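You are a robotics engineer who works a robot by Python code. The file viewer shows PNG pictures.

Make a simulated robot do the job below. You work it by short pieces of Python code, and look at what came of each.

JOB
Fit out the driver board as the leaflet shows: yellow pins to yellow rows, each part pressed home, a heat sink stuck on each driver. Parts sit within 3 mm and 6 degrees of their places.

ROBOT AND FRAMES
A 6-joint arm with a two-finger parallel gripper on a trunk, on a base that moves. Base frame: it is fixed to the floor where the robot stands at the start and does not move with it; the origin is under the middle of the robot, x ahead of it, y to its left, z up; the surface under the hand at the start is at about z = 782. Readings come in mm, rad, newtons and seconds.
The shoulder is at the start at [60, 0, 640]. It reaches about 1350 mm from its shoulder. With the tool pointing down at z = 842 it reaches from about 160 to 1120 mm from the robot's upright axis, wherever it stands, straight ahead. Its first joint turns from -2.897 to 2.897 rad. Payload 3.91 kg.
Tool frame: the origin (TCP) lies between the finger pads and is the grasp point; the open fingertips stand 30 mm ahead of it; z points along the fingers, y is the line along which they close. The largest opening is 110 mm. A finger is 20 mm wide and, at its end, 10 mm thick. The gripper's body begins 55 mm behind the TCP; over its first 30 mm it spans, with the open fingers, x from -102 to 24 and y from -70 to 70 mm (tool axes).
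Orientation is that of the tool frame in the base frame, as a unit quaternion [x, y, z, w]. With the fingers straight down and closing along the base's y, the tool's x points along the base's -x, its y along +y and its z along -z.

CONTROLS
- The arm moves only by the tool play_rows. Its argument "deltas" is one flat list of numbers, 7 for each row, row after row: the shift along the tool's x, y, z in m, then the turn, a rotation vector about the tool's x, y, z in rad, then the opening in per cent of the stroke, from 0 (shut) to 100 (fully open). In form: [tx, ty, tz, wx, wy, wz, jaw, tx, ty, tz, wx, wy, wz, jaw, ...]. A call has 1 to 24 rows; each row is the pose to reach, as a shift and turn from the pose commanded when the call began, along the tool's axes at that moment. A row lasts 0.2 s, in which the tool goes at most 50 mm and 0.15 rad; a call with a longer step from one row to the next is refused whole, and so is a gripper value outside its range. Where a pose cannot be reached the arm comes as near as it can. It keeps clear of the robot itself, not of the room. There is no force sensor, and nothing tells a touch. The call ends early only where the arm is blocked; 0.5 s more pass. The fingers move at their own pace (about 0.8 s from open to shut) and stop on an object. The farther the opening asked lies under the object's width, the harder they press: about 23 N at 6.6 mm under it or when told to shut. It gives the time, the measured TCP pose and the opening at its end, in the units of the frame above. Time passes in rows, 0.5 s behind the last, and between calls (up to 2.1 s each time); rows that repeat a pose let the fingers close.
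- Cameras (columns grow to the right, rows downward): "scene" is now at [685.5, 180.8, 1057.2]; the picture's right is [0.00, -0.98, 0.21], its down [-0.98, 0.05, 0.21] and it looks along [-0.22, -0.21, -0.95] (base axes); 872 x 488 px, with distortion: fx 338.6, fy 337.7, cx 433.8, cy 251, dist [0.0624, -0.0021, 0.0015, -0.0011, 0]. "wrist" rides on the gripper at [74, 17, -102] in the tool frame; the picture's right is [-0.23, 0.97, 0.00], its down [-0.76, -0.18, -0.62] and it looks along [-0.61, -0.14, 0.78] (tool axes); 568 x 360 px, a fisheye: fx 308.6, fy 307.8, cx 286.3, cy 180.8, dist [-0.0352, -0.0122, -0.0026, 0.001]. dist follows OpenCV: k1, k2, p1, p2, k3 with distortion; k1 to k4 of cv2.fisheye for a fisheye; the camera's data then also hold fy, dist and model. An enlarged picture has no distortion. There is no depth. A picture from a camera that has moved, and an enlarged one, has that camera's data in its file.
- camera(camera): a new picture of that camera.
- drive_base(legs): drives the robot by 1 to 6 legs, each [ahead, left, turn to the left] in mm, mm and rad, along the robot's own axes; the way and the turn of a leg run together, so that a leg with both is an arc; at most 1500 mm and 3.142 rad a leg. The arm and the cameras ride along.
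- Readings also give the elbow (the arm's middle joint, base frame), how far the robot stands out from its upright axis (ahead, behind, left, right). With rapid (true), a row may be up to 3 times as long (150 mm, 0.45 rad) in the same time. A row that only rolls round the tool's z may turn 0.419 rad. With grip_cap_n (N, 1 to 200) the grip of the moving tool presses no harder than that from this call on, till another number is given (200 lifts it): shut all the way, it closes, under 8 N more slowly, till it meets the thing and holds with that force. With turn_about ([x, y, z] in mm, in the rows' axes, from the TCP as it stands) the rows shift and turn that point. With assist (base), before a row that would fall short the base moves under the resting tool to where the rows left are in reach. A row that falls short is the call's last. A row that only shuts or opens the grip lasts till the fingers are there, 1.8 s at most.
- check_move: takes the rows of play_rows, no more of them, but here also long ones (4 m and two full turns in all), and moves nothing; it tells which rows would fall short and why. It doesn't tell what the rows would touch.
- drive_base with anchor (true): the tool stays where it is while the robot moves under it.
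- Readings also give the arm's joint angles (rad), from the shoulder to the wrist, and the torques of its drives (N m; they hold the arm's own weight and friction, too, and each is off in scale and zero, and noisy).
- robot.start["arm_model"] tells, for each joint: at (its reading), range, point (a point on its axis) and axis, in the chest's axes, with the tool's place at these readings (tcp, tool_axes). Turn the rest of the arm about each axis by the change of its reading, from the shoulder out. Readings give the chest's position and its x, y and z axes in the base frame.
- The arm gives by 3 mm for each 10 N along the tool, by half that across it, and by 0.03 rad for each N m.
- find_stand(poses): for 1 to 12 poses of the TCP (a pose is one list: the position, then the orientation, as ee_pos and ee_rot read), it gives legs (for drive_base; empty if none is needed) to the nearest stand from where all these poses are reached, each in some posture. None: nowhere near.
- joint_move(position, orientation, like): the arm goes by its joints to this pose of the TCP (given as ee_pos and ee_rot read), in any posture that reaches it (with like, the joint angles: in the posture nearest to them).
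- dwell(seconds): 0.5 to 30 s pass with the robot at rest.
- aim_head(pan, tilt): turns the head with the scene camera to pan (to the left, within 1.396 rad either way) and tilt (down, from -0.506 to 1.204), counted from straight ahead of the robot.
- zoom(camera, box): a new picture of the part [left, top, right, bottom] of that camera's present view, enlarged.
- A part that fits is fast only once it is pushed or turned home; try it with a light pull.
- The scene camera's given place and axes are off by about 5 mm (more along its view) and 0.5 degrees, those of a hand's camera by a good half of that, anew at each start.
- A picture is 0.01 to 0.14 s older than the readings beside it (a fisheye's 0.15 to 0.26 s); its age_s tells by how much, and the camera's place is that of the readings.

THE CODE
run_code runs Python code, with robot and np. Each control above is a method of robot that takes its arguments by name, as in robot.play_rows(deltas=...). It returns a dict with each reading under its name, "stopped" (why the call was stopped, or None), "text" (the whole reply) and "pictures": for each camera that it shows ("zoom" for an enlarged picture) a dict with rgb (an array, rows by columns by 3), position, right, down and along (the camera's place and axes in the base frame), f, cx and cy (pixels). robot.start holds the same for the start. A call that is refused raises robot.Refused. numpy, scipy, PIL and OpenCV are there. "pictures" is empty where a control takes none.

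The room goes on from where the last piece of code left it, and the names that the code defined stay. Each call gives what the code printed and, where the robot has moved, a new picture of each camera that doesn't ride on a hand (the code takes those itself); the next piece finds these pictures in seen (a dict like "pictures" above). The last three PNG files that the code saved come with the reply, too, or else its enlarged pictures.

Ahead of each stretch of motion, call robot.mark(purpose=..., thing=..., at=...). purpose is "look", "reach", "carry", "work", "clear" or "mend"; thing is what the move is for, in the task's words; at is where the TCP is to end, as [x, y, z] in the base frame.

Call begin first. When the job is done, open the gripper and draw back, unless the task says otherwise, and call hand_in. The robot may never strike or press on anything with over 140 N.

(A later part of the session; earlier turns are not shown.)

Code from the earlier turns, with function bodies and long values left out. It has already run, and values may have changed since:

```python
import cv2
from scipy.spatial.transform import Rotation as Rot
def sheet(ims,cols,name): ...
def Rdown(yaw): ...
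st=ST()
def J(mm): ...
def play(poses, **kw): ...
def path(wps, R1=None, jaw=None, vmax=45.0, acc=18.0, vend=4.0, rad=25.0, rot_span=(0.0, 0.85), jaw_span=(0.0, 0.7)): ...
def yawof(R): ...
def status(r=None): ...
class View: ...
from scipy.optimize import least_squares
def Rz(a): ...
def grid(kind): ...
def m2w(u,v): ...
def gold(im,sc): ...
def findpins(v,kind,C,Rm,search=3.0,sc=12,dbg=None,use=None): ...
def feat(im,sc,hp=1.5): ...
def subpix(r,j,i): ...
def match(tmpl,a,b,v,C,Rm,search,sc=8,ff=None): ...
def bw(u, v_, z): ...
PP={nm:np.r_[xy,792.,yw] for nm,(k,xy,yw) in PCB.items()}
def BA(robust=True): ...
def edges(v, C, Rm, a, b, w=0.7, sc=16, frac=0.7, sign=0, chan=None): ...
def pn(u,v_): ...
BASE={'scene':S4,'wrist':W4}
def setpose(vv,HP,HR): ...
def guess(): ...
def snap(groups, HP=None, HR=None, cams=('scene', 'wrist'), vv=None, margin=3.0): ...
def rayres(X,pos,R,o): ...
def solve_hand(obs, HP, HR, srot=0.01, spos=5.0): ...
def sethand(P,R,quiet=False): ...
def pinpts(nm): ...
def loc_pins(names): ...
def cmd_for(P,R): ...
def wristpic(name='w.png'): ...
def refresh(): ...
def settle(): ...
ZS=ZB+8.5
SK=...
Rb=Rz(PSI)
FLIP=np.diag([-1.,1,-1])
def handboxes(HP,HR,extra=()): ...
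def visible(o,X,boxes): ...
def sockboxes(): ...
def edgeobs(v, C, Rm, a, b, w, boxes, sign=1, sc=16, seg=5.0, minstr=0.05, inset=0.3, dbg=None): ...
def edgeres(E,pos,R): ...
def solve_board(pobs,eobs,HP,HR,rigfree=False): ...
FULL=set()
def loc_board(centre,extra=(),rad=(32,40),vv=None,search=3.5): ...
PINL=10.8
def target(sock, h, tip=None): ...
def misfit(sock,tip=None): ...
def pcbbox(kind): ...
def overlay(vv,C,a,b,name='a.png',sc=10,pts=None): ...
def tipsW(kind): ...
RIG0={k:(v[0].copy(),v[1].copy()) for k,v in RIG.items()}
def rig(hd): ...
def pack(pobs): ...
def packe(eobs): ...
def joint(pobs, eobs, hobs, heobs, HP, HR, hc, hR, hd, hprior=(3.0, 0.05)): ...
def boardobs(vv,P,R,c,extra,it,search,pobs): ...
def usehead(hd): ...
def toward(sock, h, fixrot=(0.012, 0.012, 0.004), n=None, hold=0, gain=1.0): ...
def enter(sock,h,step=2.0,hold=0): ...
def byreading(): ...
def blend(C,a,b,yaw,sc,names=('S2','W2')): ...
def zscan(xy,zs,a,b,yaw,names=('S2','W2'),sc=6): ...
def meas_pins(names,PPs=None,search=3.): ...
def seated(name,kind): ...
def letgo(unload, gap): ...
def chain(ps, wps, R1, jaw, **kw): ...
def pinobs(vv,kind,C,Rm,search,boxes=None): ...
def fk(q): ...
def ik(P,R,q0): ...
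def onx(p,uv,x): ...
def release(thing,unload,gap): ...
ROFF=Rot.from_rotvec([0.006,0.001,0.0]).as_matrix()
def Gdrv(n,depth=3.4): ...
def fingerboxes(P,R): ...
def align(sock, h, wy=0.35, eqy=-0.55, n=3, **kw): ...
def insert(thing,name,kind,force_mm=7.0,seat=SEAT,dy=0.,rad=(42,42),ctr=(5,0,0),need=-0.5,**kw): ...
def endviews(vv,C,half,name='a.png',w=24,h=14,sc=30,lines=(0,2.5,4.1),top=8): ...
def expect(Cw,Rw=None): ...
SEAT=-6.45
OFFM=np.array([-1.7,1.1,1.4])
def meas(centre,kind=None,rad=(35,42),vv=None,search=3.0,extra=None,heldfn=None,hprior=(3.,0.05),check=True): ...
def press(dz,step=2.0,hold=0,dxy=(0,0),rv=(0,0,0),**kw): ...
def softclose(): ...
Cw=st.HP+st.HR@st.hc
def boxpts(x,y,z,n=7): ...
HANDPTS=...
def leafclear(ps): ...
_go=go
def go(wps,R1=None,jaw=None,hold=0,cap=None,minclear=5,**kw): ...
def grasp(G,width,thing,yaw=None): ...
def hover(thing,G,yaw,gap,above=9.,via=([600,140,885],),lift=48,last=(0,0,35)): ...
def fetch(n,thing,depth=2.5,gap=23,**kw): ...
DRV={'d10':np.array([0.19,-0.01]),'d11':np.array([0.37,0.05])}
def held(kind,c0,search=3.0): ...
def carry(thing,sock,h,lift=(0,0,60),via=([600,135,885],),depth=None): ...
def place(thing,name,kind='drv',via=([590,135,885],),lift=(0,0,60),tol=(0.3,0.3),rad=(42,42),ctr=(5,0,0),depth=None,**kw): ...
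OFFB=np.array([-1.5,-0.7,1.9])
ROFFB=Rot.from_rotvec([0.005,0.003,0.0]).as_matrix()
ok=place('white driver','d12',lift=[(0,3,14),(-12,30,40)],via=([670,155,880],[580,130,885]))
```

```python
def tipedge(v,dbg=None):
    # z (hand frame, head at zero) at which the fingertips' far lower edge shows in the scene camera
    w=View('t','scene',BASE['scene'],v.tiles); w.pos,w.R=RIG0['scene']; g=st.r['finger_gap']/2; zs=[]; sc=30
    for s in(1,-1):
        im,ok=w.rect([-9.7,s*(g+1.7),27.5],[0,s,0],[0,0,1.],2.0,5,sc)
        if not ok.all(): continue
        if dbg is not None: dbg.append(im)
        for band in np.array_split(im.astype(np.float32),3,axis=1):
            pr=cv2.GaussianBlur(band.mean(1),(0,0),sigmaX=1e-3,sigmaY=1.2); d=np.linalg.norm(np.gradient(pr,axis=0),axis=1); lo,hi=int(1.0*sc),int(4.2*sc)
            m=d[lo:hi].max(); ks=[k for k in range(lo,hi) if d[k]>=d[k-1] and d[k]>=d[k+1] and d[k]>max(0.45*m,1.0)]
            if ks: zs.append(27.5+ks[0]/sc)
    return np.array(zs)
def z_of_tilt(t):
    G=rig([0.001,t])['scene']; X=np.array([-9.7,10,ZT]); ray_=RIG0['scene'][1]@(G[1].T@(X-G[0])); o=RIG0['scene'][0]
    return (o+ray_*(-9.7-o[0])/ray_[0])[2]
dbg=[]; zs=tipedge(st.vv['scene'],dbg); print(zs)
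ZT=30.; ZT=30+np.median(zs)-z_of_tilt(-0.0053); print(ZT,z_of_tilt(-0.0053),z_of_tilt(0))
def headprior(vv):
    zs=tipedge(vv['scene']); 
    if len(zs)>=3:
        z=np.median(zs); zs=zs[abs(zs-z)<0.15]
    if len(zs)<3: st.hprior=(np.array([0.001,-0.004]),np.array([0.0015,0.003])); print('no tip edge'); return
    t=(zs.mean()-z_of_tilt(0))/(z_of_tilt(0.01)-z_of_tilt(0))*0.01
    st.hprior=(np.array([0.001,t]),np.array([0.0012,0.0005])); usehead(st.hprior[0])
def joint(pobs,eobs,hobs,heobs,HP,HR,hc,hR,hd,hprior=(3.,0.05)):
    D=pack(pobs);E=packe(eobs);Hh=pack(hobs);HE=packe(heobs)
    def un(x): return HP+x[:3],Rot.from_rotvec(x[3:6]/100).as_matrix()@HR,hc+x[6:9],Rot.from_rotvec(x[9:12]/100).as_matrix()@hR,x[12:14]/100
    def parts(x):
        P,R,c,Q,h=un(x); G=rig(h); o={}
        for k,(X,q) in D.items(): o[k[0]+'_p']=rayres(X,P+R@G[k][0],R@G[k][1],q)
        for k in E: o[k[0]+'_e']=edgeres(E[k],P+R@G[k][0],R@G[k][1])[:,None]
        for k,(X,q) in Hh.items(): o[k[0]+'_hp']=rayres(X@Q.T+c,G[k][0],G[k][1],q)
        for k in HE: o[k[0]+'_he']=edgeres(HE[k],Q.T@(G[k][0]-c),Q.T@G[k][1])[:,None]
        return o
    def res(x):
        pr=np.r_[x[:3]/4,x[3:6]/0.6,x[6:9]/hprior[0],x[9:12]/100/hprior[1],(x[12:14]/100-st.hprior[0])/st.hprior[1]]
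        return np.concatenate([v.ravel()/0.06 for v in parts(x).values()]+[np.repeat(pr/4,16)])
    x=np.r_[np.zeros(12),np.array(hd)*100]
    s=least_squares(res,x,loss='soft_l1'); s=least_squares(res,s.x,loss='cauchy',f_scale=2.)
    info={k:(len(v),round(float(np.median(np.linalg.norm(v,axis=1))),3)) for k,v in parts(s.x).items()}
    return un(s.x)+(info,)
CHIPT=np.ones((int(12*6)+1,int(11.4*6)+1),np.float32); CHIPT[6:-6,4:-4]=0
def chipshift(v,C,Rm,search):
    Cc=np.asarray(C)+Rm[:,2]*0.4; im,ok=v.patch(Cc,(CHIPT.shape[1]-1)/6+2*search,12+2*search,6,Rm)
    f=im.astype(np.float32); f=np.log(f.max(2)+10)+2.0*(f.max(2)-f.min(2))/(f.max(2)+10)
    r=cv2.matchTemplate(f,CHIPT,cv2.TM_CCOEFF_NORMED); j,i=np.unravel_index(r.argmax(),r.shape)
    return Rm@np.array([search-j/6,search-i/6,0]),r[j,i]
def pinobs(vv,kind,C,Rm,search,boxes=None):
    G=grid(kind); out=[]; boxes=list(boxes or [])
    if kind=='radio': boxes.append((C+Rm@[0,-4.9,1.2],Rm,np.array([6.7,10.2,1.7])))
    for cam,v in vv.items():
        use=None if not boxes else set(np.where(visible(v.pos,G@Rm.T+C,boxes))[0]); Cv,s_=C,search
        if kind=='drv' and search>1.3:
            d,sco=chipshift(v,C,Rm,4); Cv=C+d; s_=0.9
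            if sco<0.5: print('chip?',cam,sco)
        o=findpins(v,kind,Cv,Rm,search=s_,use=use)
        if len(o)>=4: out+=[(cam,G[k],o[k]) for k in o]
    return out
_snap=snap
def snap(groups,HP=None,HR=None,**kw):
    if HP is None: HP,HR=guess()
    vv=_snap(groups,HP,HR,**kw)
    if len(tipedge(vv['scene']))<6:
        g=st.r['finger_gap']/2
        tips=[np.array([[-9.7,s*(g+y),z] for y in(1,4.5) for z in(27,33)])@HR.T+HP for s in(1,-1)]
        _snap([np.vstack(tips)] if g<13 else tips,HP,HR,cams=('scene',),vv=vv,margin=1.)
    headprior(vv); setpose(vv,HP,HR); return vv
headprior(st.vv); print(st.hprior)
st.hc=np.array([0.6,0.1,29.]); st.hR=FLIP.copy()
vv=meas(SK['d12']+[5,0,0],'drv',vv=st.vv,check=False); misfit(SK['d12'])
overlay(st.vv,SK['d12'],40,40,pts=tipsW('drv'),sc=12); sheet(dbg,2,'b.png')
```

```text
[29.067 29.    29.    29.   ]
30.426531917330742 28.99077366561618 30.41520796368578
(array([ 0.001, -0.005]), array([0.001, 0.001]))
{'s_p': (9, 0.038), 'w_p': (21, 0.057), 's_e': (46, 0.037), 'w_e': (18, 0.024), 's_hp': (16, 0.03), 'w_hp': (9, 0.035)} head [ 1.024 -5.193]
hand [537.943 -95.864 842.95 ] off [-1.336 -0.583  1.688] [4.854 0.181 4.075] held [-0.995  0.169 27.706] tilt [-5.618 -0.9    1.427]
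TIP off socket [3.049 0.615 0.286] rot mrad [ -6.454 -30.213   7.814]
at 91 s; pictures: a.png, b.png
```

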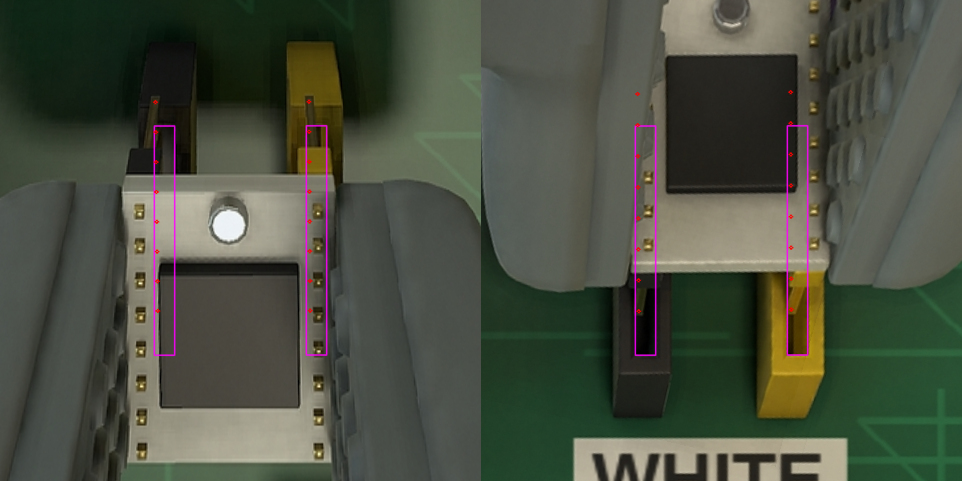

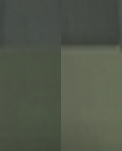

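```python
def toward(sock,h,fixrot=(0.012,0.012,0.004),n=None,hold=0,gain=1.0):
    Rw=st.HR@st.hR; tipw=st.HP+st.HR@st.hc+Rw@st.tip; rv=Rot.from_matrix(Rb@Rw.T).as_rotvec()
    rv=np.where(abs(rv)>np.array(fixrot),rv,0); Q=Rot.from_rotvec(rv).as_matrix()
    d=np.array(sock)+[0,0,h]-tipw; d[:2]*=gain; up=d[2]>0.2
    Pn=tipw+d+Q@(st.HP-tipw); Pc=st.Pc+(Pn-st.HP)
    n=n or max(2,int(np.ceil(abs(d[2])/2.5))); ps=[]
    for k in range(1,n+1):
        a,b=(min(1,k/max(1,n-1)),k/n) if not up else ((k-0.7)/(n-0.7),1.)
        ps.append((st.Pc+(Pc-st.Pc)*[a,a,b],Rot.from_rotvec(rv*a).as_matrix()@st.Rc,st.jaw))
    print('shift',Pc-st.Pc,'turn',rv*1000); return play(ps+[ps[-1]]*hold)
def refine(name,kind='drv',tol=(0.3,0.3),rad=(42,42),ctr=(5,0,0),tries=2,**kw):
    sock=SK[name]; e,rv=misfit(sock)
    for k in range(tries):
        if abs(e[0])<tol[0] and abs(e[1])<tol[1] and e[2]<2.4: return True
        align(sock,min(max(e[2],1.0),1.2),fixrot=(0.025,0.025,0.014),wy=1.0)
        meas(sock+ctr,kind,rad=rad,**kw); e,rv=misfit(sock)
    return abs(e[0])<tol[0] and abs(e[1])<tol[1]
robot.mark(purpose='carry',thing='white driver',at=[float(x) for x in target(SK['d12'],SEAT)[0]])
toward(SK['d12'],1.7,fixrot=(0.02,0.02,0.014),n=4); settle()
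meas(SK['d12']+[5,0,0],'drv',rad=(42,42))
print(refine('d12',tries=1))
overlay(st.vv,SK['d12'],40,40,pts=tipsW('drv'),sc=12)
```

```text
shift [-1.901 -0.56   1.461] turn [ 0.    30.092  0.   ]
t 92.7 P [537.8 -96.5 844.3] cmd-err [ 0.422 -0.66   1.577] rot-err(mrad,base) [ 0.209 -2.582  5.447] yaw -0.01 gap 14.5
{'s_p': (11, 0.04), 'w_p': (18, 0.048), 's_e': (34, 0.03), 'w_e': (15, 0.03), 's_hp': (16, 0.021), 'w_hp': (9, 0.045)} head [ 1.021 -5.299]
hand [535.982 -96.245 843.849] off [-1.396 -0.405  1.127] [2.557 1.705 3.236] held [-1.033  0.156 27.688] tilt [-5.352 -4.918  1.775]
TIP off socket [-0.037  0.072  1.156] rot mrad [-9.04  -2.652  7.59 ]
True
at 93 s; pictures: scene, a.png
```

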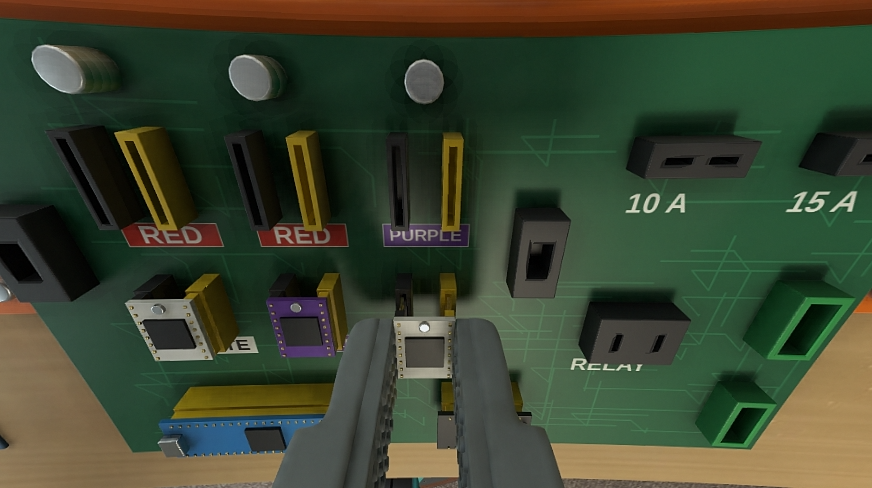

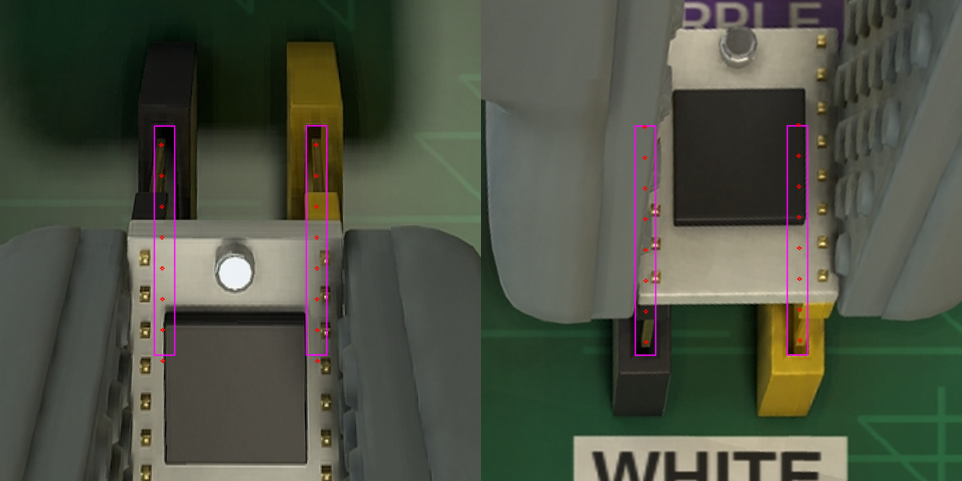

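```python
def insert(thing,name,kind,force_mm=6.5,seat=None,dy=0.,rad=(42,42),ctr=(5,0,0),need=-0.5,**kw):
    seat=SEAT if seat is None else seat
    sock=SK[name]; robot.mark(purpose='work',thing=thing,at=[float(x) for x in target(sock,seat)[0]])
    z0=1.9
    enter(sock+[0,dy,0],-3.0-max(0,z0-st.off[2]),step=1.6); settle(); byreading()
    vv=meas(sock+ctr,kind,rad=rad,**kw); e,rv=misfit(sock)
    if e[2]>need or np.hypot(e[0],e[1])>0.9: print('NOT IN'); return False
    FULL.add({'radio':'rad','relay':'rel'}.get(name,name))
    give=st.off[2]-z0
    press(e[2]-seat+force_mm-give,dxy=tuple(-0.5*(Rb@e)[:2]),rv=[-x if abs(x)>0.012 else 0 for x in rv[:2]]+[0]); settle(); byreading(); print(st.r['joint torques'])
    vv=meas(sock+ctr,kind,rad=rad,**kw); e,rv=misfit(sock); st.give=st.off[2]-z0; print('give',st.give); st.e=e
    return e[2]<seat+0.17
ok=insert('white driver','d12','drv'); print(ok)
Cw=st.HP+st.HR@st.hc; endviews(st.vv,np.r_[Cw[:2],ZS],10.16)
```

```text
shift [ 0.036 -0.073 -4.929]
t 94.2 P [537.2 -96.9 840.9] cmd-err [-0.214 -0.987  3.107] rot-err(mrad,base) [ 2.223 -0.61   1.441] yaw -0.014 gap 14.5
{'s_p': (10, 0.037), 'w_p': (19, 0.045), 's_e': (34, 0.036), 'w_e': (16, 0.029), 's_hp': (16, 0.031), 'w_hp': (9, 0.041)} head [ 1.021 -5.214]
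hand [535.61  -96.425 841.851] off [-1.804 -0.512  4.058] [5.35  0.342 3.722] held [-1.012  0.167 27.71 ] tilt [-5.669 -2.275  1.624]
TIP off socket [-0.405  0.003 -0.863] rot mrad [-6.551 -1.331  7.91 ]
t 96.0 P [537.7 -98.1 836.3] cmd-err [ 0.083 -2.182  8.436] rot-err(mrad,base) [ 2.223 -0.61   1.441] yaw -0.014 gap 14.5
[-0.55, -8.37, -1.69, -16.85, 0.18, -0.58, -0.11]
{'s_p': (8, 0.029), 'w_p': (19, 0.054), 's_e': (34, 0.04), 'w_e': (14, 0.034), 's_hp': (16, 0.024), 'w_hp': (9, 0.039)} head [ 1.165 -5.207]
hand [536.578 -96.472 836.2  ] off [-1.039 -0.554  8.336] [5.823 1.132 3.268] held [-0.97   0.15  27.712] tilt [-5.986 -1.623  1.476]
TIP off socket [ 0.484 -0.031 -6.517] rot mrad [-6.41   0.121  7.314]
give 6.4356622977812545
True
at 96 s; pictures: scene, a.png
```

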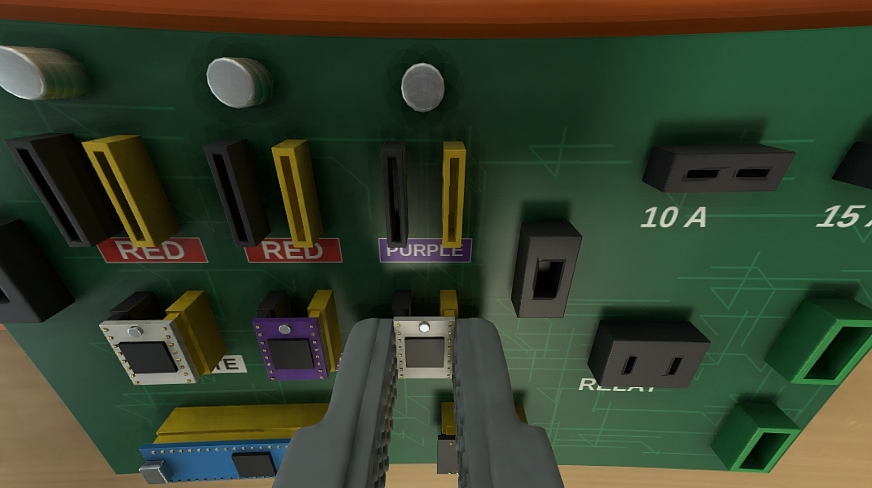

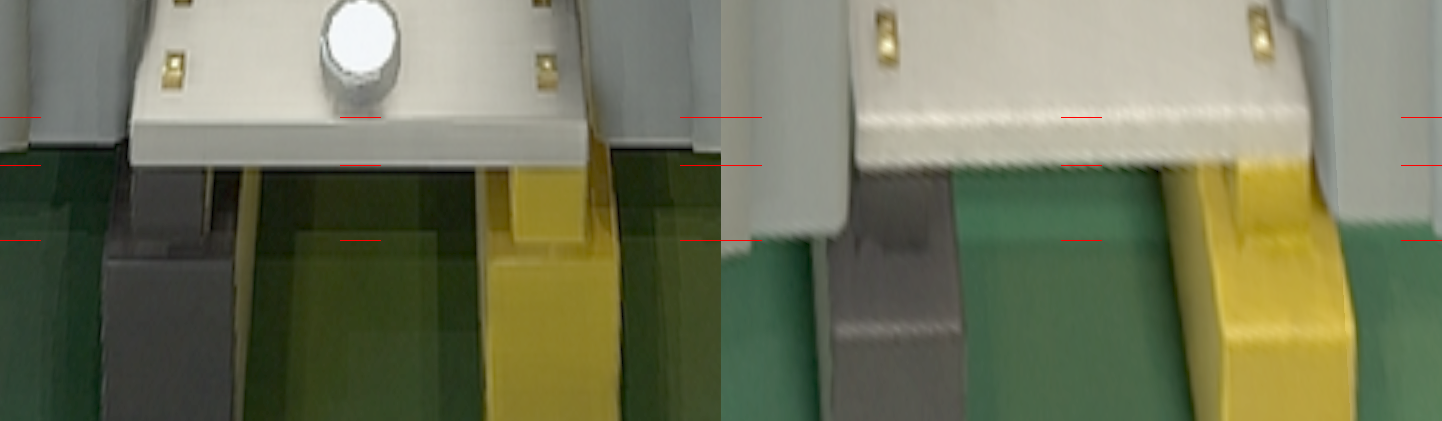

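```python
DRV['d12']=st.e[:2].copy(); seated('d12','drv')
OFFM=np.array([-1.5,1.3,1.7])
def fetch(n,thing,depth=2.5,gap=23,**kw):
    hover(thing,Gdrv(n,depth),PP[n][3],gap,above=8.0,**kw)
    vv=meas_pins([n]); d=Gdrv(n,depth)-st.HP; assert np.hypot(d[0],d[1])<3.5 and -11<d[2]<-5,d
    r=grasp(Gdrv(n,depth),15.3,thing,PP[n][3]); assert 13.5<r['finger_gap']<15.6
    st.HP,st.HR=guess(); held('drv',[0,0,30-depth])
    st.tip=np.array([0,0,-PINL]); assert 26.5<st.hc[2]<29.0 and abs(st.hc[0])<2.5 and np.linalg.norm(Rot.from_matrix(FLIP.T@st.hR).as_rotvec())<0.04,'grip'
release('white driver',6.2,23)
fetch('red1','red driver',via=([590,140,885],[690,165,875]))
ok=place('red driver','d00',lift=(0,5,55),via=([630,150,885],),ctr=(-8,0,0)); print(ok)
overlay(st.vv,SK['d00'],40,40,pts=tipsW('drv'),sc=12)
```

```text
leaflet clearance 39.5
t 100.2 P [750.6 152.4 825.8] cmd-err [-0.1   -0.431 -0.472] rot-err(mrad,base) [-2.047 -0.786 -1.582] yaw -0.056 gap 23.3
t 100.7 P [750.6 152.5 825.9] cmd-err [-0.1   -0.331 -0.372] rot-err(mrad,base) [-2.047 -0.786 -1.582] yaw -0.056 gap 23.3
{'s_p': (16, 0.012), 'w_p': (16, 0.025)} head [ 0.998 -5.335]
hand [748.657 153.636 826.794] off cmd [-2.043  0.806  0.522] off reading [-1.943  1.136  0.894] rot off cmd mrad [ 2.231  0.584 -0.507] off reading [4.28  1.367 1.076]
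soft 102.4 15.0
t 103.0 P [750.8 152.9 820.5] cmd-err [-0.444 -0.425  1.05 ] rot-err(mrad,base) [4.    1.062 2.412] yaw -0.052 gap 14.2
held [ 0.497  0.136 27.848] tilt [6.549 3.896 1.116] {'s_hp': (16, 0.048), 'w_hp': (9, 0.051)} head [ 1.086 -5.555]
leaflet clearance 13.2
t 106.0 P [579.4 -27.8 846.9] cmd-err [-0.78   0.478  2.746] rot-err(mrad,base) [ 3.567  0.846 -0.879] yaw -0.02 gap 14.2
t 106.5 P [579.4 -27.7 846.8] cmd-err [-0.78   0.578  2.646] rot-err(mrad,base) [ 3.567  0.846 -0.879] yaw -0.02 gap 14.2
{'w_p': (19, 0.036), 's_e': (24, 0.041), 'w_e': (28, 0.032), 's_hp': (16, 0.037), 'w_hp': (9, 0.05)} head [ 0.823 -4.366]
hand [578.696 -26.806 846.23 ] off [-1.485  1.473  2.077] [ 3.432  1.784 -0.923] held [ 0.646  0.172 27.696] tilt [5.392 1.254 2.36 ]
TIP off socket [-0.097  2.138  3.528] rot mrad [-2.711 -3.878  0.329]
shift [ 0.059 -0.926 -2.428] turn [0. 0. 0.]
t 107.8 P [580.1 -28.8 843.5] cmd-err [-0.139  0.404  1.774] rot-err(mrad,base) [ 3.567  0.846 -0.879] yaw -0.02 gap 14.2
{'w_p': (18, 0.028), 's_e': (20, 0.022), 'w_e': (30, 0.032), 's_hp': (16, 0.041), 'w_hp': (9, 0.057)} head [ 0.883 -4.446]
hand [579.476 -28.606 844.208] off [-0.763  0.598  2.482] [ 2.044  3.201 -1.58 ] held [ 0.619  0.161 27.7  ] tilt [5.678 1.61  3.328]
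TIP off socket [0.685 0.29  1.503] rot mrad [-3.84  -2.123  0.647]
shift [-0.691 -0.277 -0.603] turn [0. 0. 0.]
t 108.9 P [579.7 -29.4 843.5] cmd-err [0.152 0.082 2.377] rot-err(mrad,base) [ 3.567  0.846 -0.879] yaw -0.02 gap 14.2
{'w_p': (19, 0.033), 's_e': (21, 0.033), 'w_e': (26, 0.04), 's_hp': (16, 0.039), 'w_hp': (9, 0.051)} head [ 0.854 -4.688]
hand [578.443 -29.009 843.622] off [-1.106  0.473  2.499] [ 5.361  3.183 -1.137] held [ 0.596  0.164 27.723] tilt [ 5.839 -1.22   2.787]
TIP off socket [-0.288  0.001  0.894] rot mrad [-0.363 -4.918  0.549]
True
at 109 s; pictures: scene, a.png
```

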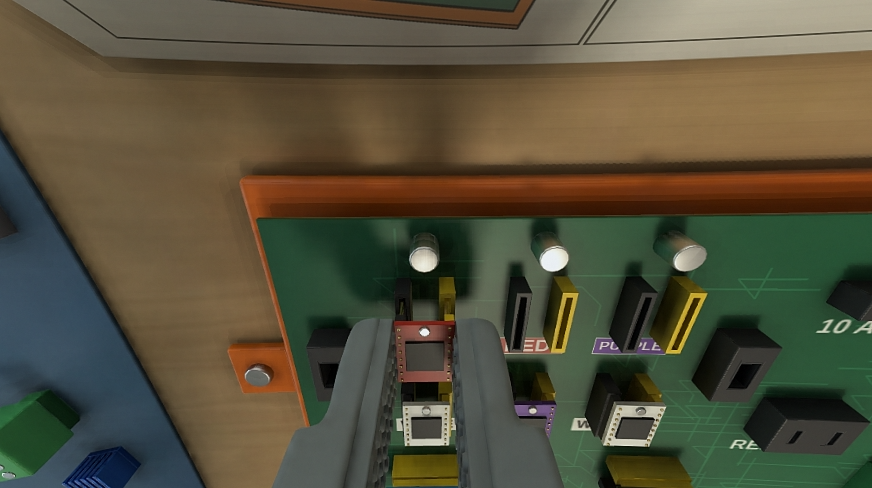

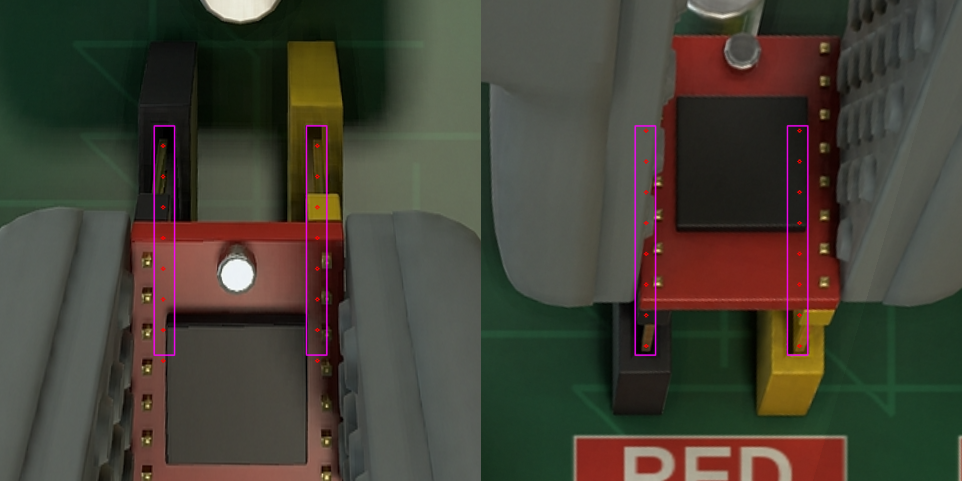

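```python
ok=insert('red driver','d00','drv',ctr=(-8,0,0)); print(ok)
Cw=st.HP+st.HR@st.hc; endviews(st.vv,np.r_[Cw[:2],ZS],10.16)
```

```text
shift [ 0.288 -0.007 -3.894]
t 110.5 P [579.3 -29.5 841.3] cmd-err [-0.537 -0.012  4.071] rot-err(mrad,base) [ 3.548 -1.154 -0.867] yaw -0.02 gap 14.2
{'w_p': (18, 0.03), 's_e': (21, 0.035), 'w_e': (26, 0.035), 's_hp': (16, 0.034), 'w_hp': (9, 0.058)} head [ 0.887 -4.448]
hand [578.271 -29.016 841.596] off [-1.566  0.472  4.366] [ 5.17   1.189 -0.844] held [ 0.647  0.165 27.713] tilt [6.027 2.82  3.276]
TIP off socket [-0.479 -0.013 -1.124] rot mrad [-0.328 -2.874  1.313]
t 112.2 P [580.1 -29.6 836. ] cmd-err [ 0.024 -0.114  8.13 ] rot-err(mrad,base) [ 5.548 -1.173 -0.86 ] yaw -0.02 gap 14.2
[1.07, -10.14, -1.26, -15.21, -0.7, 0.02, -0.01]
{'w_p': (18, 0.022), 's_e': (20, 0.026), 'w_e': (26, 0.026), 's_hp': (16, 0.039), 'w_hp': (9, 0.066)} head [ 0.989 -4.356]
hand [578.896 -29.101 836.142] off [-1.18   0.385  8.272] [ 6.519  1.595 -0.927] held [ 0.637  0.178 27.65 ] tilt [5.56  7.48  2.524]
TIP off socket [ 0.091 -0.026 -6.515] rot mrad [0.554 2.213 0.464]
give 6.372028964174751
True
at 112 s; pictures: scene, a.png
```

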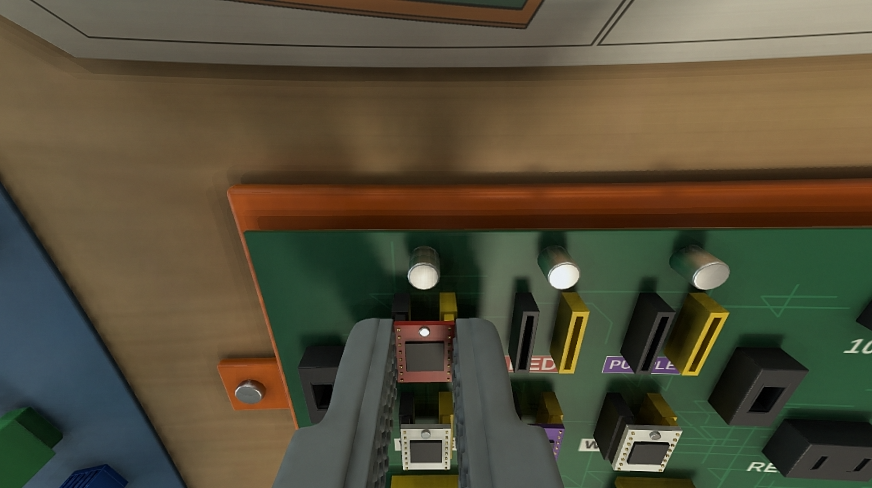

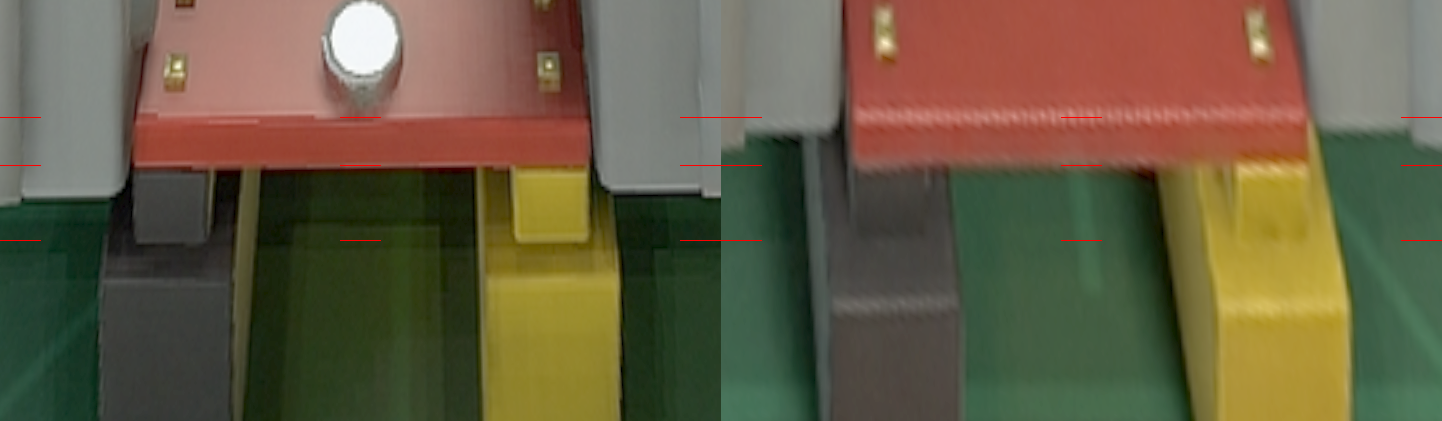

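```python
DRV['d00']=st.e[:2].copy(); seated('d00','drv')
OFFB=np.array([-1.4,-0.3,2.0])
release('red driver',6.2,23)
fetch('red2','red driver',via=([600,140,885],))
ok=place('red driver','d01',lift=(0,0,55),via=([610,140,885],),ctr=(-8,0,0),tol=(0.4,0.35)); print(ok)
overlay(st.vv,SK['d01'],40,40,pts=tipsW('drv'),sc=10,name='b.png')
if ok:
    ok=insert('red driver','d01','drv',ctr=(-8,0,0)); print(ok)
    Cw=st.HP+st.HR@st.hc; endviews(st.vv,np.r_[Cw[:2],ZS],10.16,sc=20)
```

```text
leaflet clearance 14.3
t 116.3 P [682.9 254.1 827.7] cmd-err [-0.148  0.426  1.429] rot-err(mrad,base) [-0.343 -2.423  2.318] yaw -0.1822 gap 23.2
t 116.8 P [683.  254.1 828. ] cmd-err [-0.048  0.426  1.729] rot-err(mrad,base) [-0.343 -2.423  2.318] yaw -0.1822 gap 23.2
no tip edge
{'s_p': (16, 0.022), 'w_p': (16, 0.013)} head [ 0.806 -6.554]
hand [681.216 255.563 828.201] off cmd [-1.831  1.889  1.931] off reading [-1.784  1.463  0.201] rot off cmd mrad [5.755 3.431 3.494] off reading [6.09  5.861 1.183]
soft 118.6 15.0
t 119.2 P [682.2 254.8 818.6] cmd-err [-1.179  1.715  0.56 ] rot-err(mrad,base) [-1.966  1.744  2.305] yaw -0.1822 gap 14.3
no tip edge
held [-0.363  0.165 26.976] tilt [-18.051   3.057  -0.903] {'s_hp': (16, 0.037), 'w_hp': (9, 0.031)} head [ 1.064 -7.96 ]
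leaflet clearance 15.2
t 122.3 P [580.6 -64.1 845.8] cmd-err [ 1.964 -0.706  2.63 ] rot-err(mrad,base) [0.977 4.233 3.09 ] yaw -0.014 gap 14.3
t 122.8 P [580.7 -64.  845.8] cmd-err [ 2.064 -0.606  2.63 ] rot-err(mrad,base) [0.977 4.233 3.09 ] yaw -0.014 gap 14.3
{'w_p': (19, 0.024), 's_e': (20, 0.04), 'w_e': (17, 0.031), 's_hp': (16, 0.026), 'w_hp': (9, 0.049)} head [ 1.048 -4.866]
hand [578.764 -63.46  845.162] off [ 0.128 -0.066  1.991] [2.672 5.335 3.77 ] held [-0.25   0.181 26.801] tilt [-11.346   0.586   0.977]
TIP off socket [1.349 0.26  3.364] rot mrad [ 4.347 -0.187  5.642]
shift [-1.353 -0.235 -2.264] turn [0. 0. 0.]
t 124.0 P [577.  -64.2 843.6] cmd-err [-0.283 -0.57   2.694] rot-err(mrad,base) [0.977 4.233 3.09 ] yaw -0.014 gap 14.3
{'w_p': (21, 0.03), 's_e': (22, 0.036), 'w_e': (11, 0.032), 's_hp': (16, 0.027), 'w_hp': (9, 0.048)} head [ 1.032 -4.755]
hand [576.217 -63.677 843.924] off [-1.065 -0.047  3.018] [2.596 3.078 4.36 ] held [-0.255  0.18  26.772] tilt [-11.438   1.726   1.114]
TIP off socket [-1.117 -0.006  2.156] rot mrad [ 4.215 -1.305  6.38 ]
shift [ 1.117 -0.014 -1.256] turn [0. 0. 0.]
t 125.4 P [579.  -64.  841.5] cmd-err [ 0.6   -0.357  1.85 ] rot-err(mrad,base) [-1.057  0.251  3.058] yaw -0.014 gap 14.3
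{'w_p': (20, 0.025), 's_e': (20, 0.035), 'w_e': (11, 0.033), 's_hp': (16, 0.028), 'w_hp': (9, 0.049)} head [ 1.114 -4.97 ]
hand [577.56  -63.526 841.928] off [-0.84   0.117  2.278] [-0.455  4.196  3.611] held [-0.239  0.156 26.823] tilt [-10.862   3.218   0.679]
TIP off socket [0.152 0.035 0.106] rot mrad [1.718 1.257 5.212]
True
shift [-0.152 -0.032 -3.106]
t 126.7 P [579.8 -64.1 839.4] cmd-err [ 1.553 -0.425  2.855] rot-err(mrad,base) [0.943 0.234 3.064] yaw -0.014 gap 14.3
{'w_p': (21, 0.021), 's_e': (20, 0.039), 'w_e': (11, 0.028), 's_hp': (16, 0.022), 'w_hp': (9, 0.034)} head [ 1.175 -4.852]
hand [577.412 -63.688 840.658] off [-0.836 -0.012  4.113] [2.523 3.396 4.263] held [-0.216  0.159 26.82 ] tilt [-10.66    2.928   0.665]
TIP off socket [ 0.015 -0.011 -1.159] rot mrad [4.912 0.219 5.844]
t 128.4 P [579.2 -63.3 836.2] cmd-err [0.96  0.37  9.233] rot-err(mrad,base) [-1.057  0.251  3.058] yaw -0.014 gap 14.3
[-1.41, -9.95, -1.27, -15.79, 0.53, -0.14, -0.05]
{'w_p': (21, 0.022), 's_e': (15, 0.032), 'w_e': (9, 0.027), 's_hp': (16, 0.021), 'w_hp': (9, 0.046)} head [ 1.212 -4.936]
hand [577.488 -63.516 835.259] off [-0.753  0.154  8.293] [-1.159  2.576  3.771] held [-0.256  0.138 26.79 ] tilt [-12.263   1.34    1.195]
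TIP off socket [ 0.178 -0.015 -6.529] rot mrad [-0.356 -2.259  5.877]
give 6.392511360023013
True
at 128 s; pictures: scene, b.png, a.png
```

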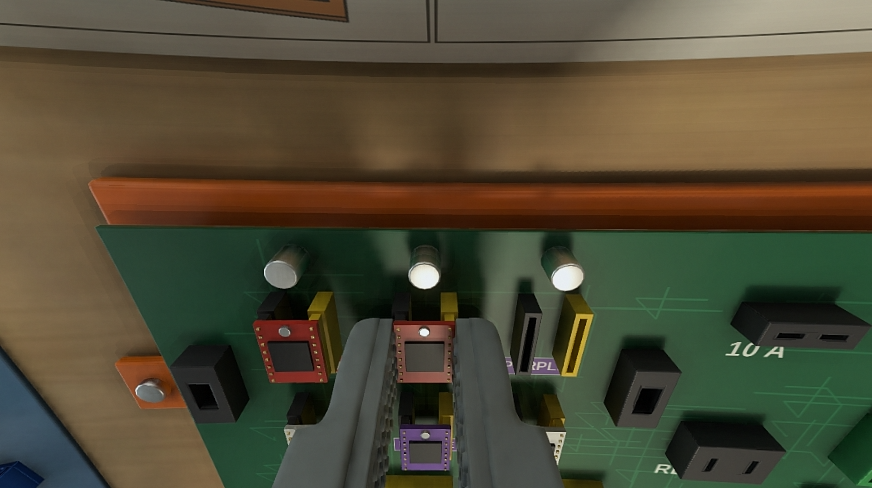

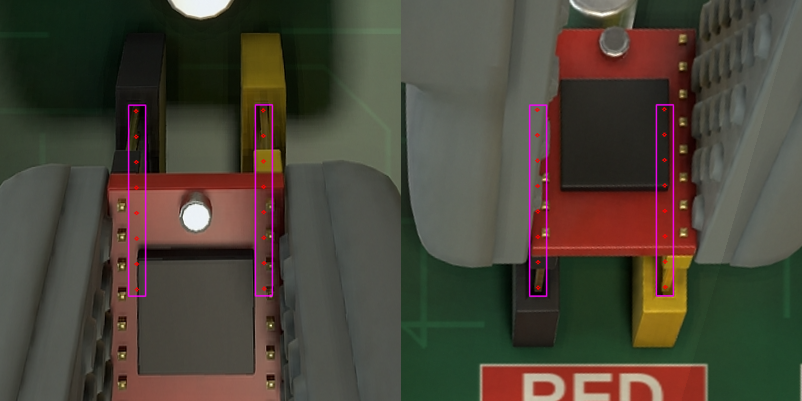

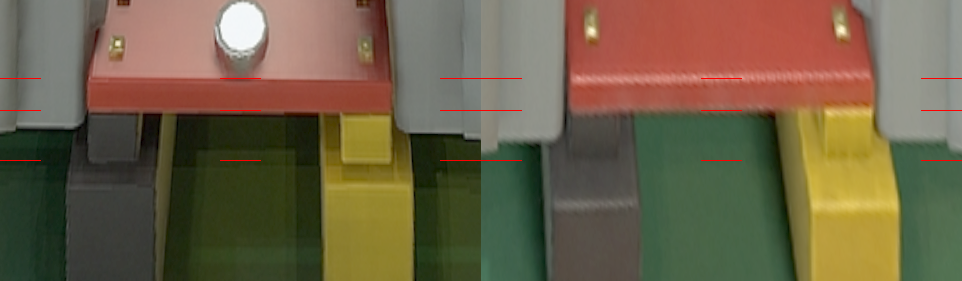

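```python
def tipedge(v,dbg=None):
    w=View('t','scene',BASE['scene'],v.tiles); w.pos,w.R=RIG0['scene']; g=st.r['finger_gap']/2; zs=[]; sc=30
    for s in(1,-1):
        im,ok=w.rect([-9.7,s*(g+1.7),27.0],[0,s,0],[0,0,1.],2.0,5.5,sc)
        if not ok.all(): continue
        if dbg is not None: dbg.append(im)
        for band in np.array_split(im.astype(np.float32),3,axis=1):
            pr=cv2.GaussianBlur(band.mean(1),(0,0),sigmaX=1e-3,sigmaY=1.2); d=np.linalg.norm(np.gradient(pr,axis=0),axis=1); lo,hi=int(0.5*sc),int(4.9*sc)
            m=d[lo:hi].max(); ks=[k for k in range(lo,hi) if d[k]>=d[k-1] and d[k]>=d[k+1] and d[k]>max(0.45*m,0.7)]
            if ks: zs.append(27.0+ks[0]/sc)
    return np.array(zs)
def align(sock,h,wy=0.45,n=3,**kw):
    # after a long move the arm settles back toward its usual offset: allow for it
    back=(1-wy)*(np.array([-1.15,-0.2,0])-st.off)*[1,1,0]
    toward(np.array(sock)-back,h,n=n,**kw); settle(); st.off=st.off+back
def place(thing,name,kind='drv',via=([590,135,885],),lift=(0,0,60),tol=(0.4,0.35),rad=(42,42),ctr=(5,0,0),depth=None,**kw):
    sock=SK[name]
    carry(thing,sock,3.2,via=via,lift=lift,depth=depth)
    meas(sock+ctr,kind,rad=rad,**kw); e,rv=misfit(sock)
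    for k in range(3):
        if abs(e[0])<tol[0] and abs(e[1])<tol[1] and e[2]<(3.6 if k==0 else 2.6): return True
        align(sock,1.2 if k==0 else min(1.1,max(e[2],0.6)),fixrot=(0.025,0.025,0.014),wy=0.45 if k==0 else 0.8)
        meas(sock+ctr,kind,rad=rad,**kw); e,rv=misfit(sock)
    return abs(e[0])<tol[0] and abs(e[1])<tol[1]
DRV['d01']=st.e[:2].copy(); seated('d01','drv')
OFFB=np.array([-1.15,-0.3,2.0]); OFFM=np.array([-1.7,1.3,1.7])
release('red driver',6.2,23)
fetch('purple1','purple driver',via=([600,140,885],),depth=2.3)
ok=place('purple driver','d02',lift=(0,0,55),via=([605,140,885],),ctr=(-8,0,0)); print(ok)
overlay(st.vv,SK['d02'],40,40,pts=tipsW('drv'),sc=10,name='b.png')
if ok:
    ok=insert('purple driver','d02','drv',ctr=(-8,0,0)); print(ok)
    Cw=st.HP+st.HR@st.hc; endviews(st.vv,np.r_[Cw[:2],ZS],10.16,sc=20)
```

```text
leaflet clearance 15.9
t 132.8 P [697.4 298.4 828.2] cmd-err [-0.188  0.405  1.725] rot-err(mrad,base) [ 1.973 -0.951 -2.993] yaw -0.032 gap 23.6
t 133.3 P [697.5 298.4 828.2] cmd-err [-0.088  0.405  1.725] rot-err(mrad,base) [ 1.973 -0.951 -2.993] yaw -0.032 gap 23.6
{'s_p': (16, 0.015), 'w_p': (16, 0.019)} head [ 0.908 -5.061]
hand [696.157 299.091 828.3  ] off cmd [-1.432  1.097  1.825] off reading [-1.343  0.691  0.1  ] rot off cmd mrad [5.554 3.785 0.644] off reading [3.586 4.726 3.643]
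soft 135.1 14.8
t 136.0 P [697.1 298.5 820.6] cmd-err [-0.22   0.302  2.25 ] rot-err(mrad,base) [ 0.031  3.084 -1.006] yaw -0.03 gap 14.3
held [-0.355  0.1   27.635] tilt [18.197 -0.653  0.454] {'s_hp': (16, 0.023), 'w_hp': (9, 0.025)} head [ 1.109 -5.213]
leaflet clearance 15.0
t 139.3 P [577.7 -97.  844.4] cmd-err [-0.235 -0.61   0.564] rot-err(mrad,base) [ 5.188  2.14  -3.538] yaw -0.022 gap 14.3
t 139.8 P [577.9 -97.2 844.6] cmd-err [-0.035 -0.81   0.764] rot-err(mrad,base) [ 5.188  2.14  -3.538] yaw -0.022 gap 14.3
chip? scene 0.36730614
chip? scene 0.39226344
{'s_p': (2, 0.129), 'w_p': (19, 0.038), 's_e': (4, 0.059), 'w_e': (14, 0.025), 's_hp': (14, 0.159), 'w_hp': (9, 0.093)} head [ 0.254 -5.889]
hand [577.068 -96.715 845.264] off [-0.867 -0.325  1.428] [ 7.58  4.56 -3.49] held [ 0.514  0.355 27.427] tilt [  7.036 -15.017   2.498]
Traceback (most recent call last):
  File "code65", line 30, in <module>
    ok=place('purple driver','d02',lift=(0,0,55),via=([605,140,885],),ctr=(-8,0,0)); print(ok)
  File "code65", line 20, in place
    meas(sock+ctr,kind,rad=rad,**kw); e,rv=misfit(sock)
    ~~~~^^^^^^^^^^^^^^^^^^^^^^^^^^^^
  File "code53", line 17, in meas
    if check and kind=='drv': assert info['s_hp'][0]>=15 and info['s_hp'][1]<0.08 and info['w_hp'][1]<0.12,'poor fit'
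                                     ^^^^^^^^^^^^^^^^^^^^^^^^^^^^^^^^^^^^^^^^^^^^^^^^^^^^^^^^^^^^^^^^^^^^^
AssertionError: poor fit
at 140 s; pictures: scene, 813_zoom.png, 814_zoom.png, 815_zoom.png
```

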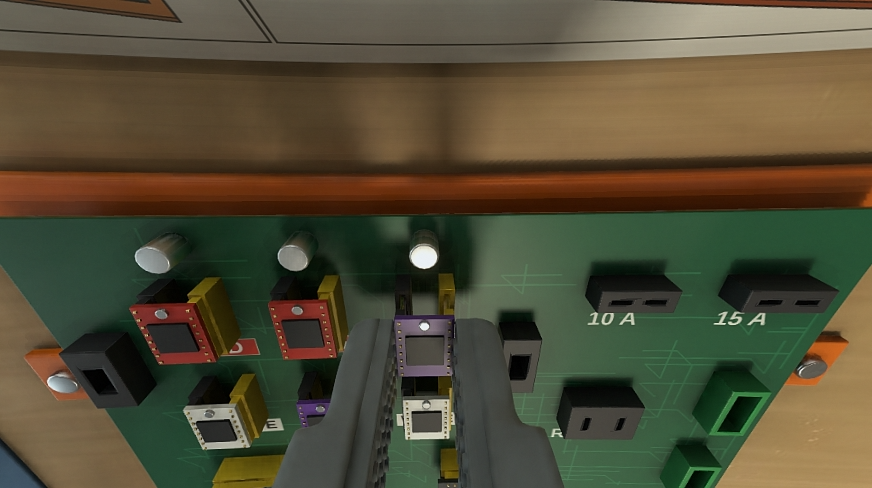

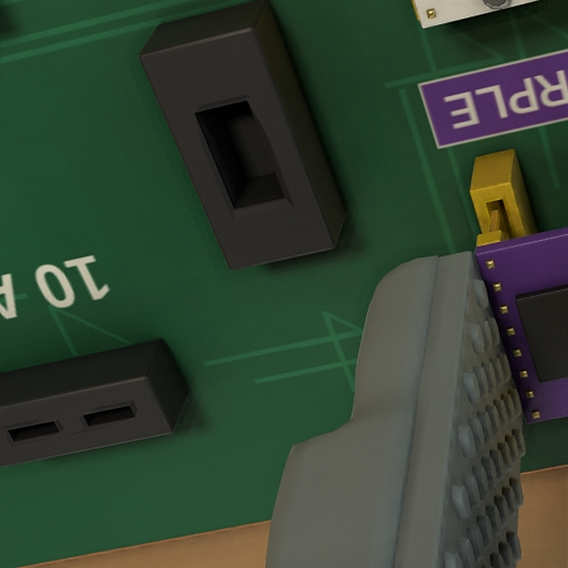

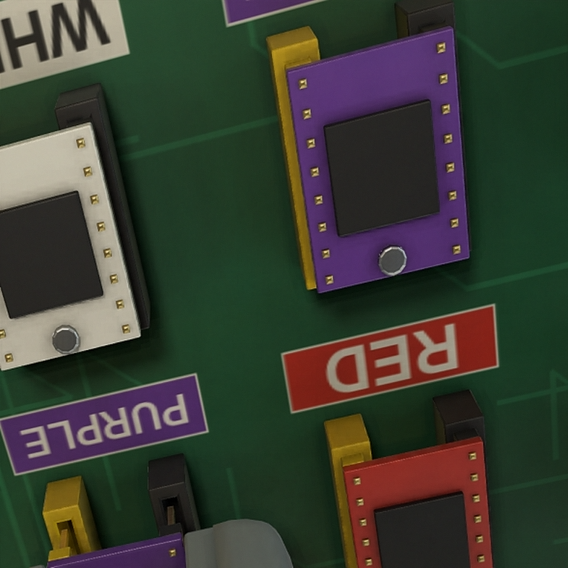

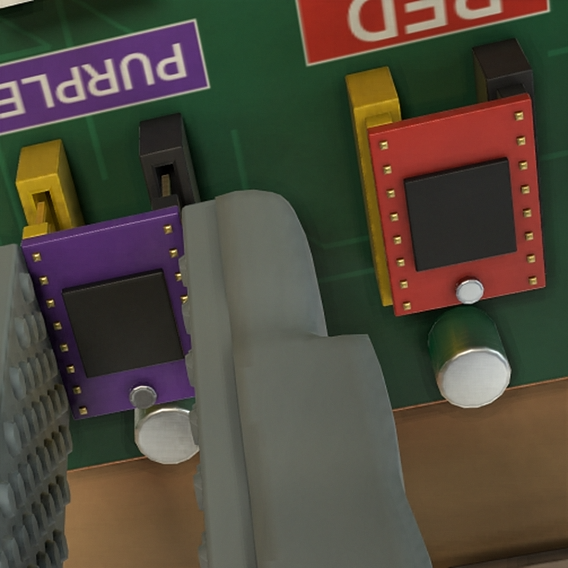

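```python
def pinobs(vv,kind,C,Rm,search,boxes=None):
    G=grid(kind); out=[]; boxes=list(boxes or [])
    if kind=='radio': boxes.append((C+Rm@[0,-4.9,1.2],Rm,np.array([6.7,10.2,1.7])))
    for cam,v in vv.items():
        use=None if not boxes else set(np.where(visible(v.pos,G@Rm.T+C,boxes))[0]); tries=[(C,search)]
        if kind=='drv' and search>1.3:
            d,sco=chipshift(v,C,Rm,4)
            tries=[(C+d,0.9)] if sco>0.6 else [(C,1.2),(C,3.0),(C+d,0.9)]
        o=max((findpins(v,kind,Cv,Rm,search=s_,use=use) for Cv,s_ in tries),key=len)
        if len(o)>=4: out+=[(cam,G[k],o[k]) for k in o]
    return out
st.hc=np.array([-0.355,0.1,27.6]); st.hR=FLIP@Rot.from_rotvec([0.018,0,0]).as_matrix()
kw=dict(ctr=(-5,-22,0),rad=(40,58))
meas(SK['d02']+kw['ctr'],'drv',rad=kw['rad']); e,rv=misfit(SK['d02'])
overlay(st.vv,SK['d02'],40,40,pts=tipsW('drv'),sc=10,name='b.png')
```

```text
{'s_p': (11, 0.023), 'w_p': (29, 0.029), 's_e': (11, 0.038), 'w_e': (30, 0.027), 's_hp': (16, 0.024), 'w_hp': (9, 0.04)} head [ 0.87  -5.344]
hand [577.143 -96.667 845.112] off [-0.792 -0.276  1.276] [ 6.058  5.296 -3.125] held [-0.354  0.164 28.942] tilt [4.643 3.166 2.099]
TIP off socket [ 0.22  -0.037  1.169] rot mrad [-12.533   6.18   -1.488]
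at 140 s; pictures: b.png
```

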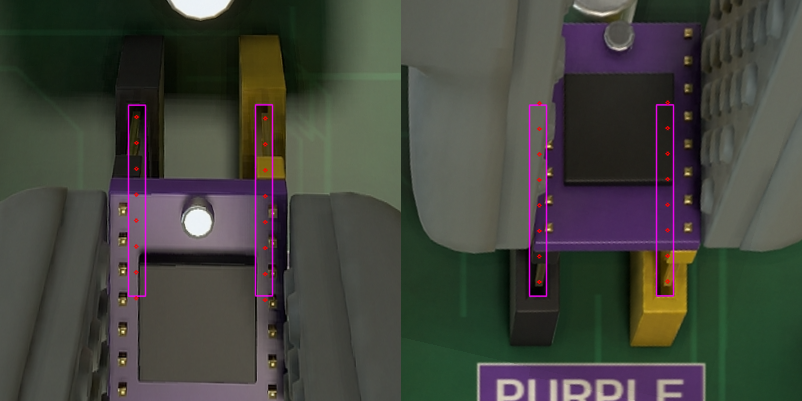

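```python
ok=insert('purple driver','d02','drv',**kw); print(ok)
Cw=st.HP+st.HR@st.hc; endviews(st.vv,np.r_[Cw[:2],ZS],10.16,sc=20)
```

```text
shift [-0.219  0.041 -4.793]
t 141.3 P [577.7 -97.5 842. ] cmd-err [-0.016 -1.151  2.957] rot-err(mrad,base) [5.166 0.187 0.485] yaw -0.018 gap 14.3
{'s_p': (11, 0.029), 'w_p': (29, 0.035), 's_e': (11, 0.035), 'w_e': (30, 0.027), 's_hp': (16, 0.025), 'w_hp': (9, 0.055)} head [ 0.749 -5.098]
hand [577.014 -96.724 842.602] off [-0.701 -0.375  3.559] [ 6.555  3.72  -3.254] held [-0.332  0.167 28.561] tilt [6.333 2.447 1.364]
TIP off socket [ 0.142 -0.048 -0.961] rot mrad [-10.321   3.886  -2.361]
t 143.2 P [578.7 -97.6 835.8] cmd-err [ 1.055 -1.277  7.087] rot-err(mrad,base) [ 3.131 -3.817 -1.471] yaw -0.0201 gap 14.3
[-0.24, -11.86, -1.57, -15.51, -0.15, 0.37, 0.04]
{'s_p': (11, 0.034), 'w_p': (31, 0.036), 's_e': (10, 0.027), 'w_e': (30, 0.03), 's_hp': (16, 0.025), 'w_hp': (9, 0.055)} head [ 0.852 -5.494]
hand [577.051 -96.691 836.673] off [-0.594 -0.367  7.96 ] [ 5.633  0.241 -3.253] held [-0.347  0.146 28.115] tilt [9.283 1.69  1.69 ]
TIP off socket [ 0.337 -0.03  -6.442] rot mrad [-8.234 -0.368 -2.055]
give 6.060298135324706
True
at 143 s; pictures: scene, a.png
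```

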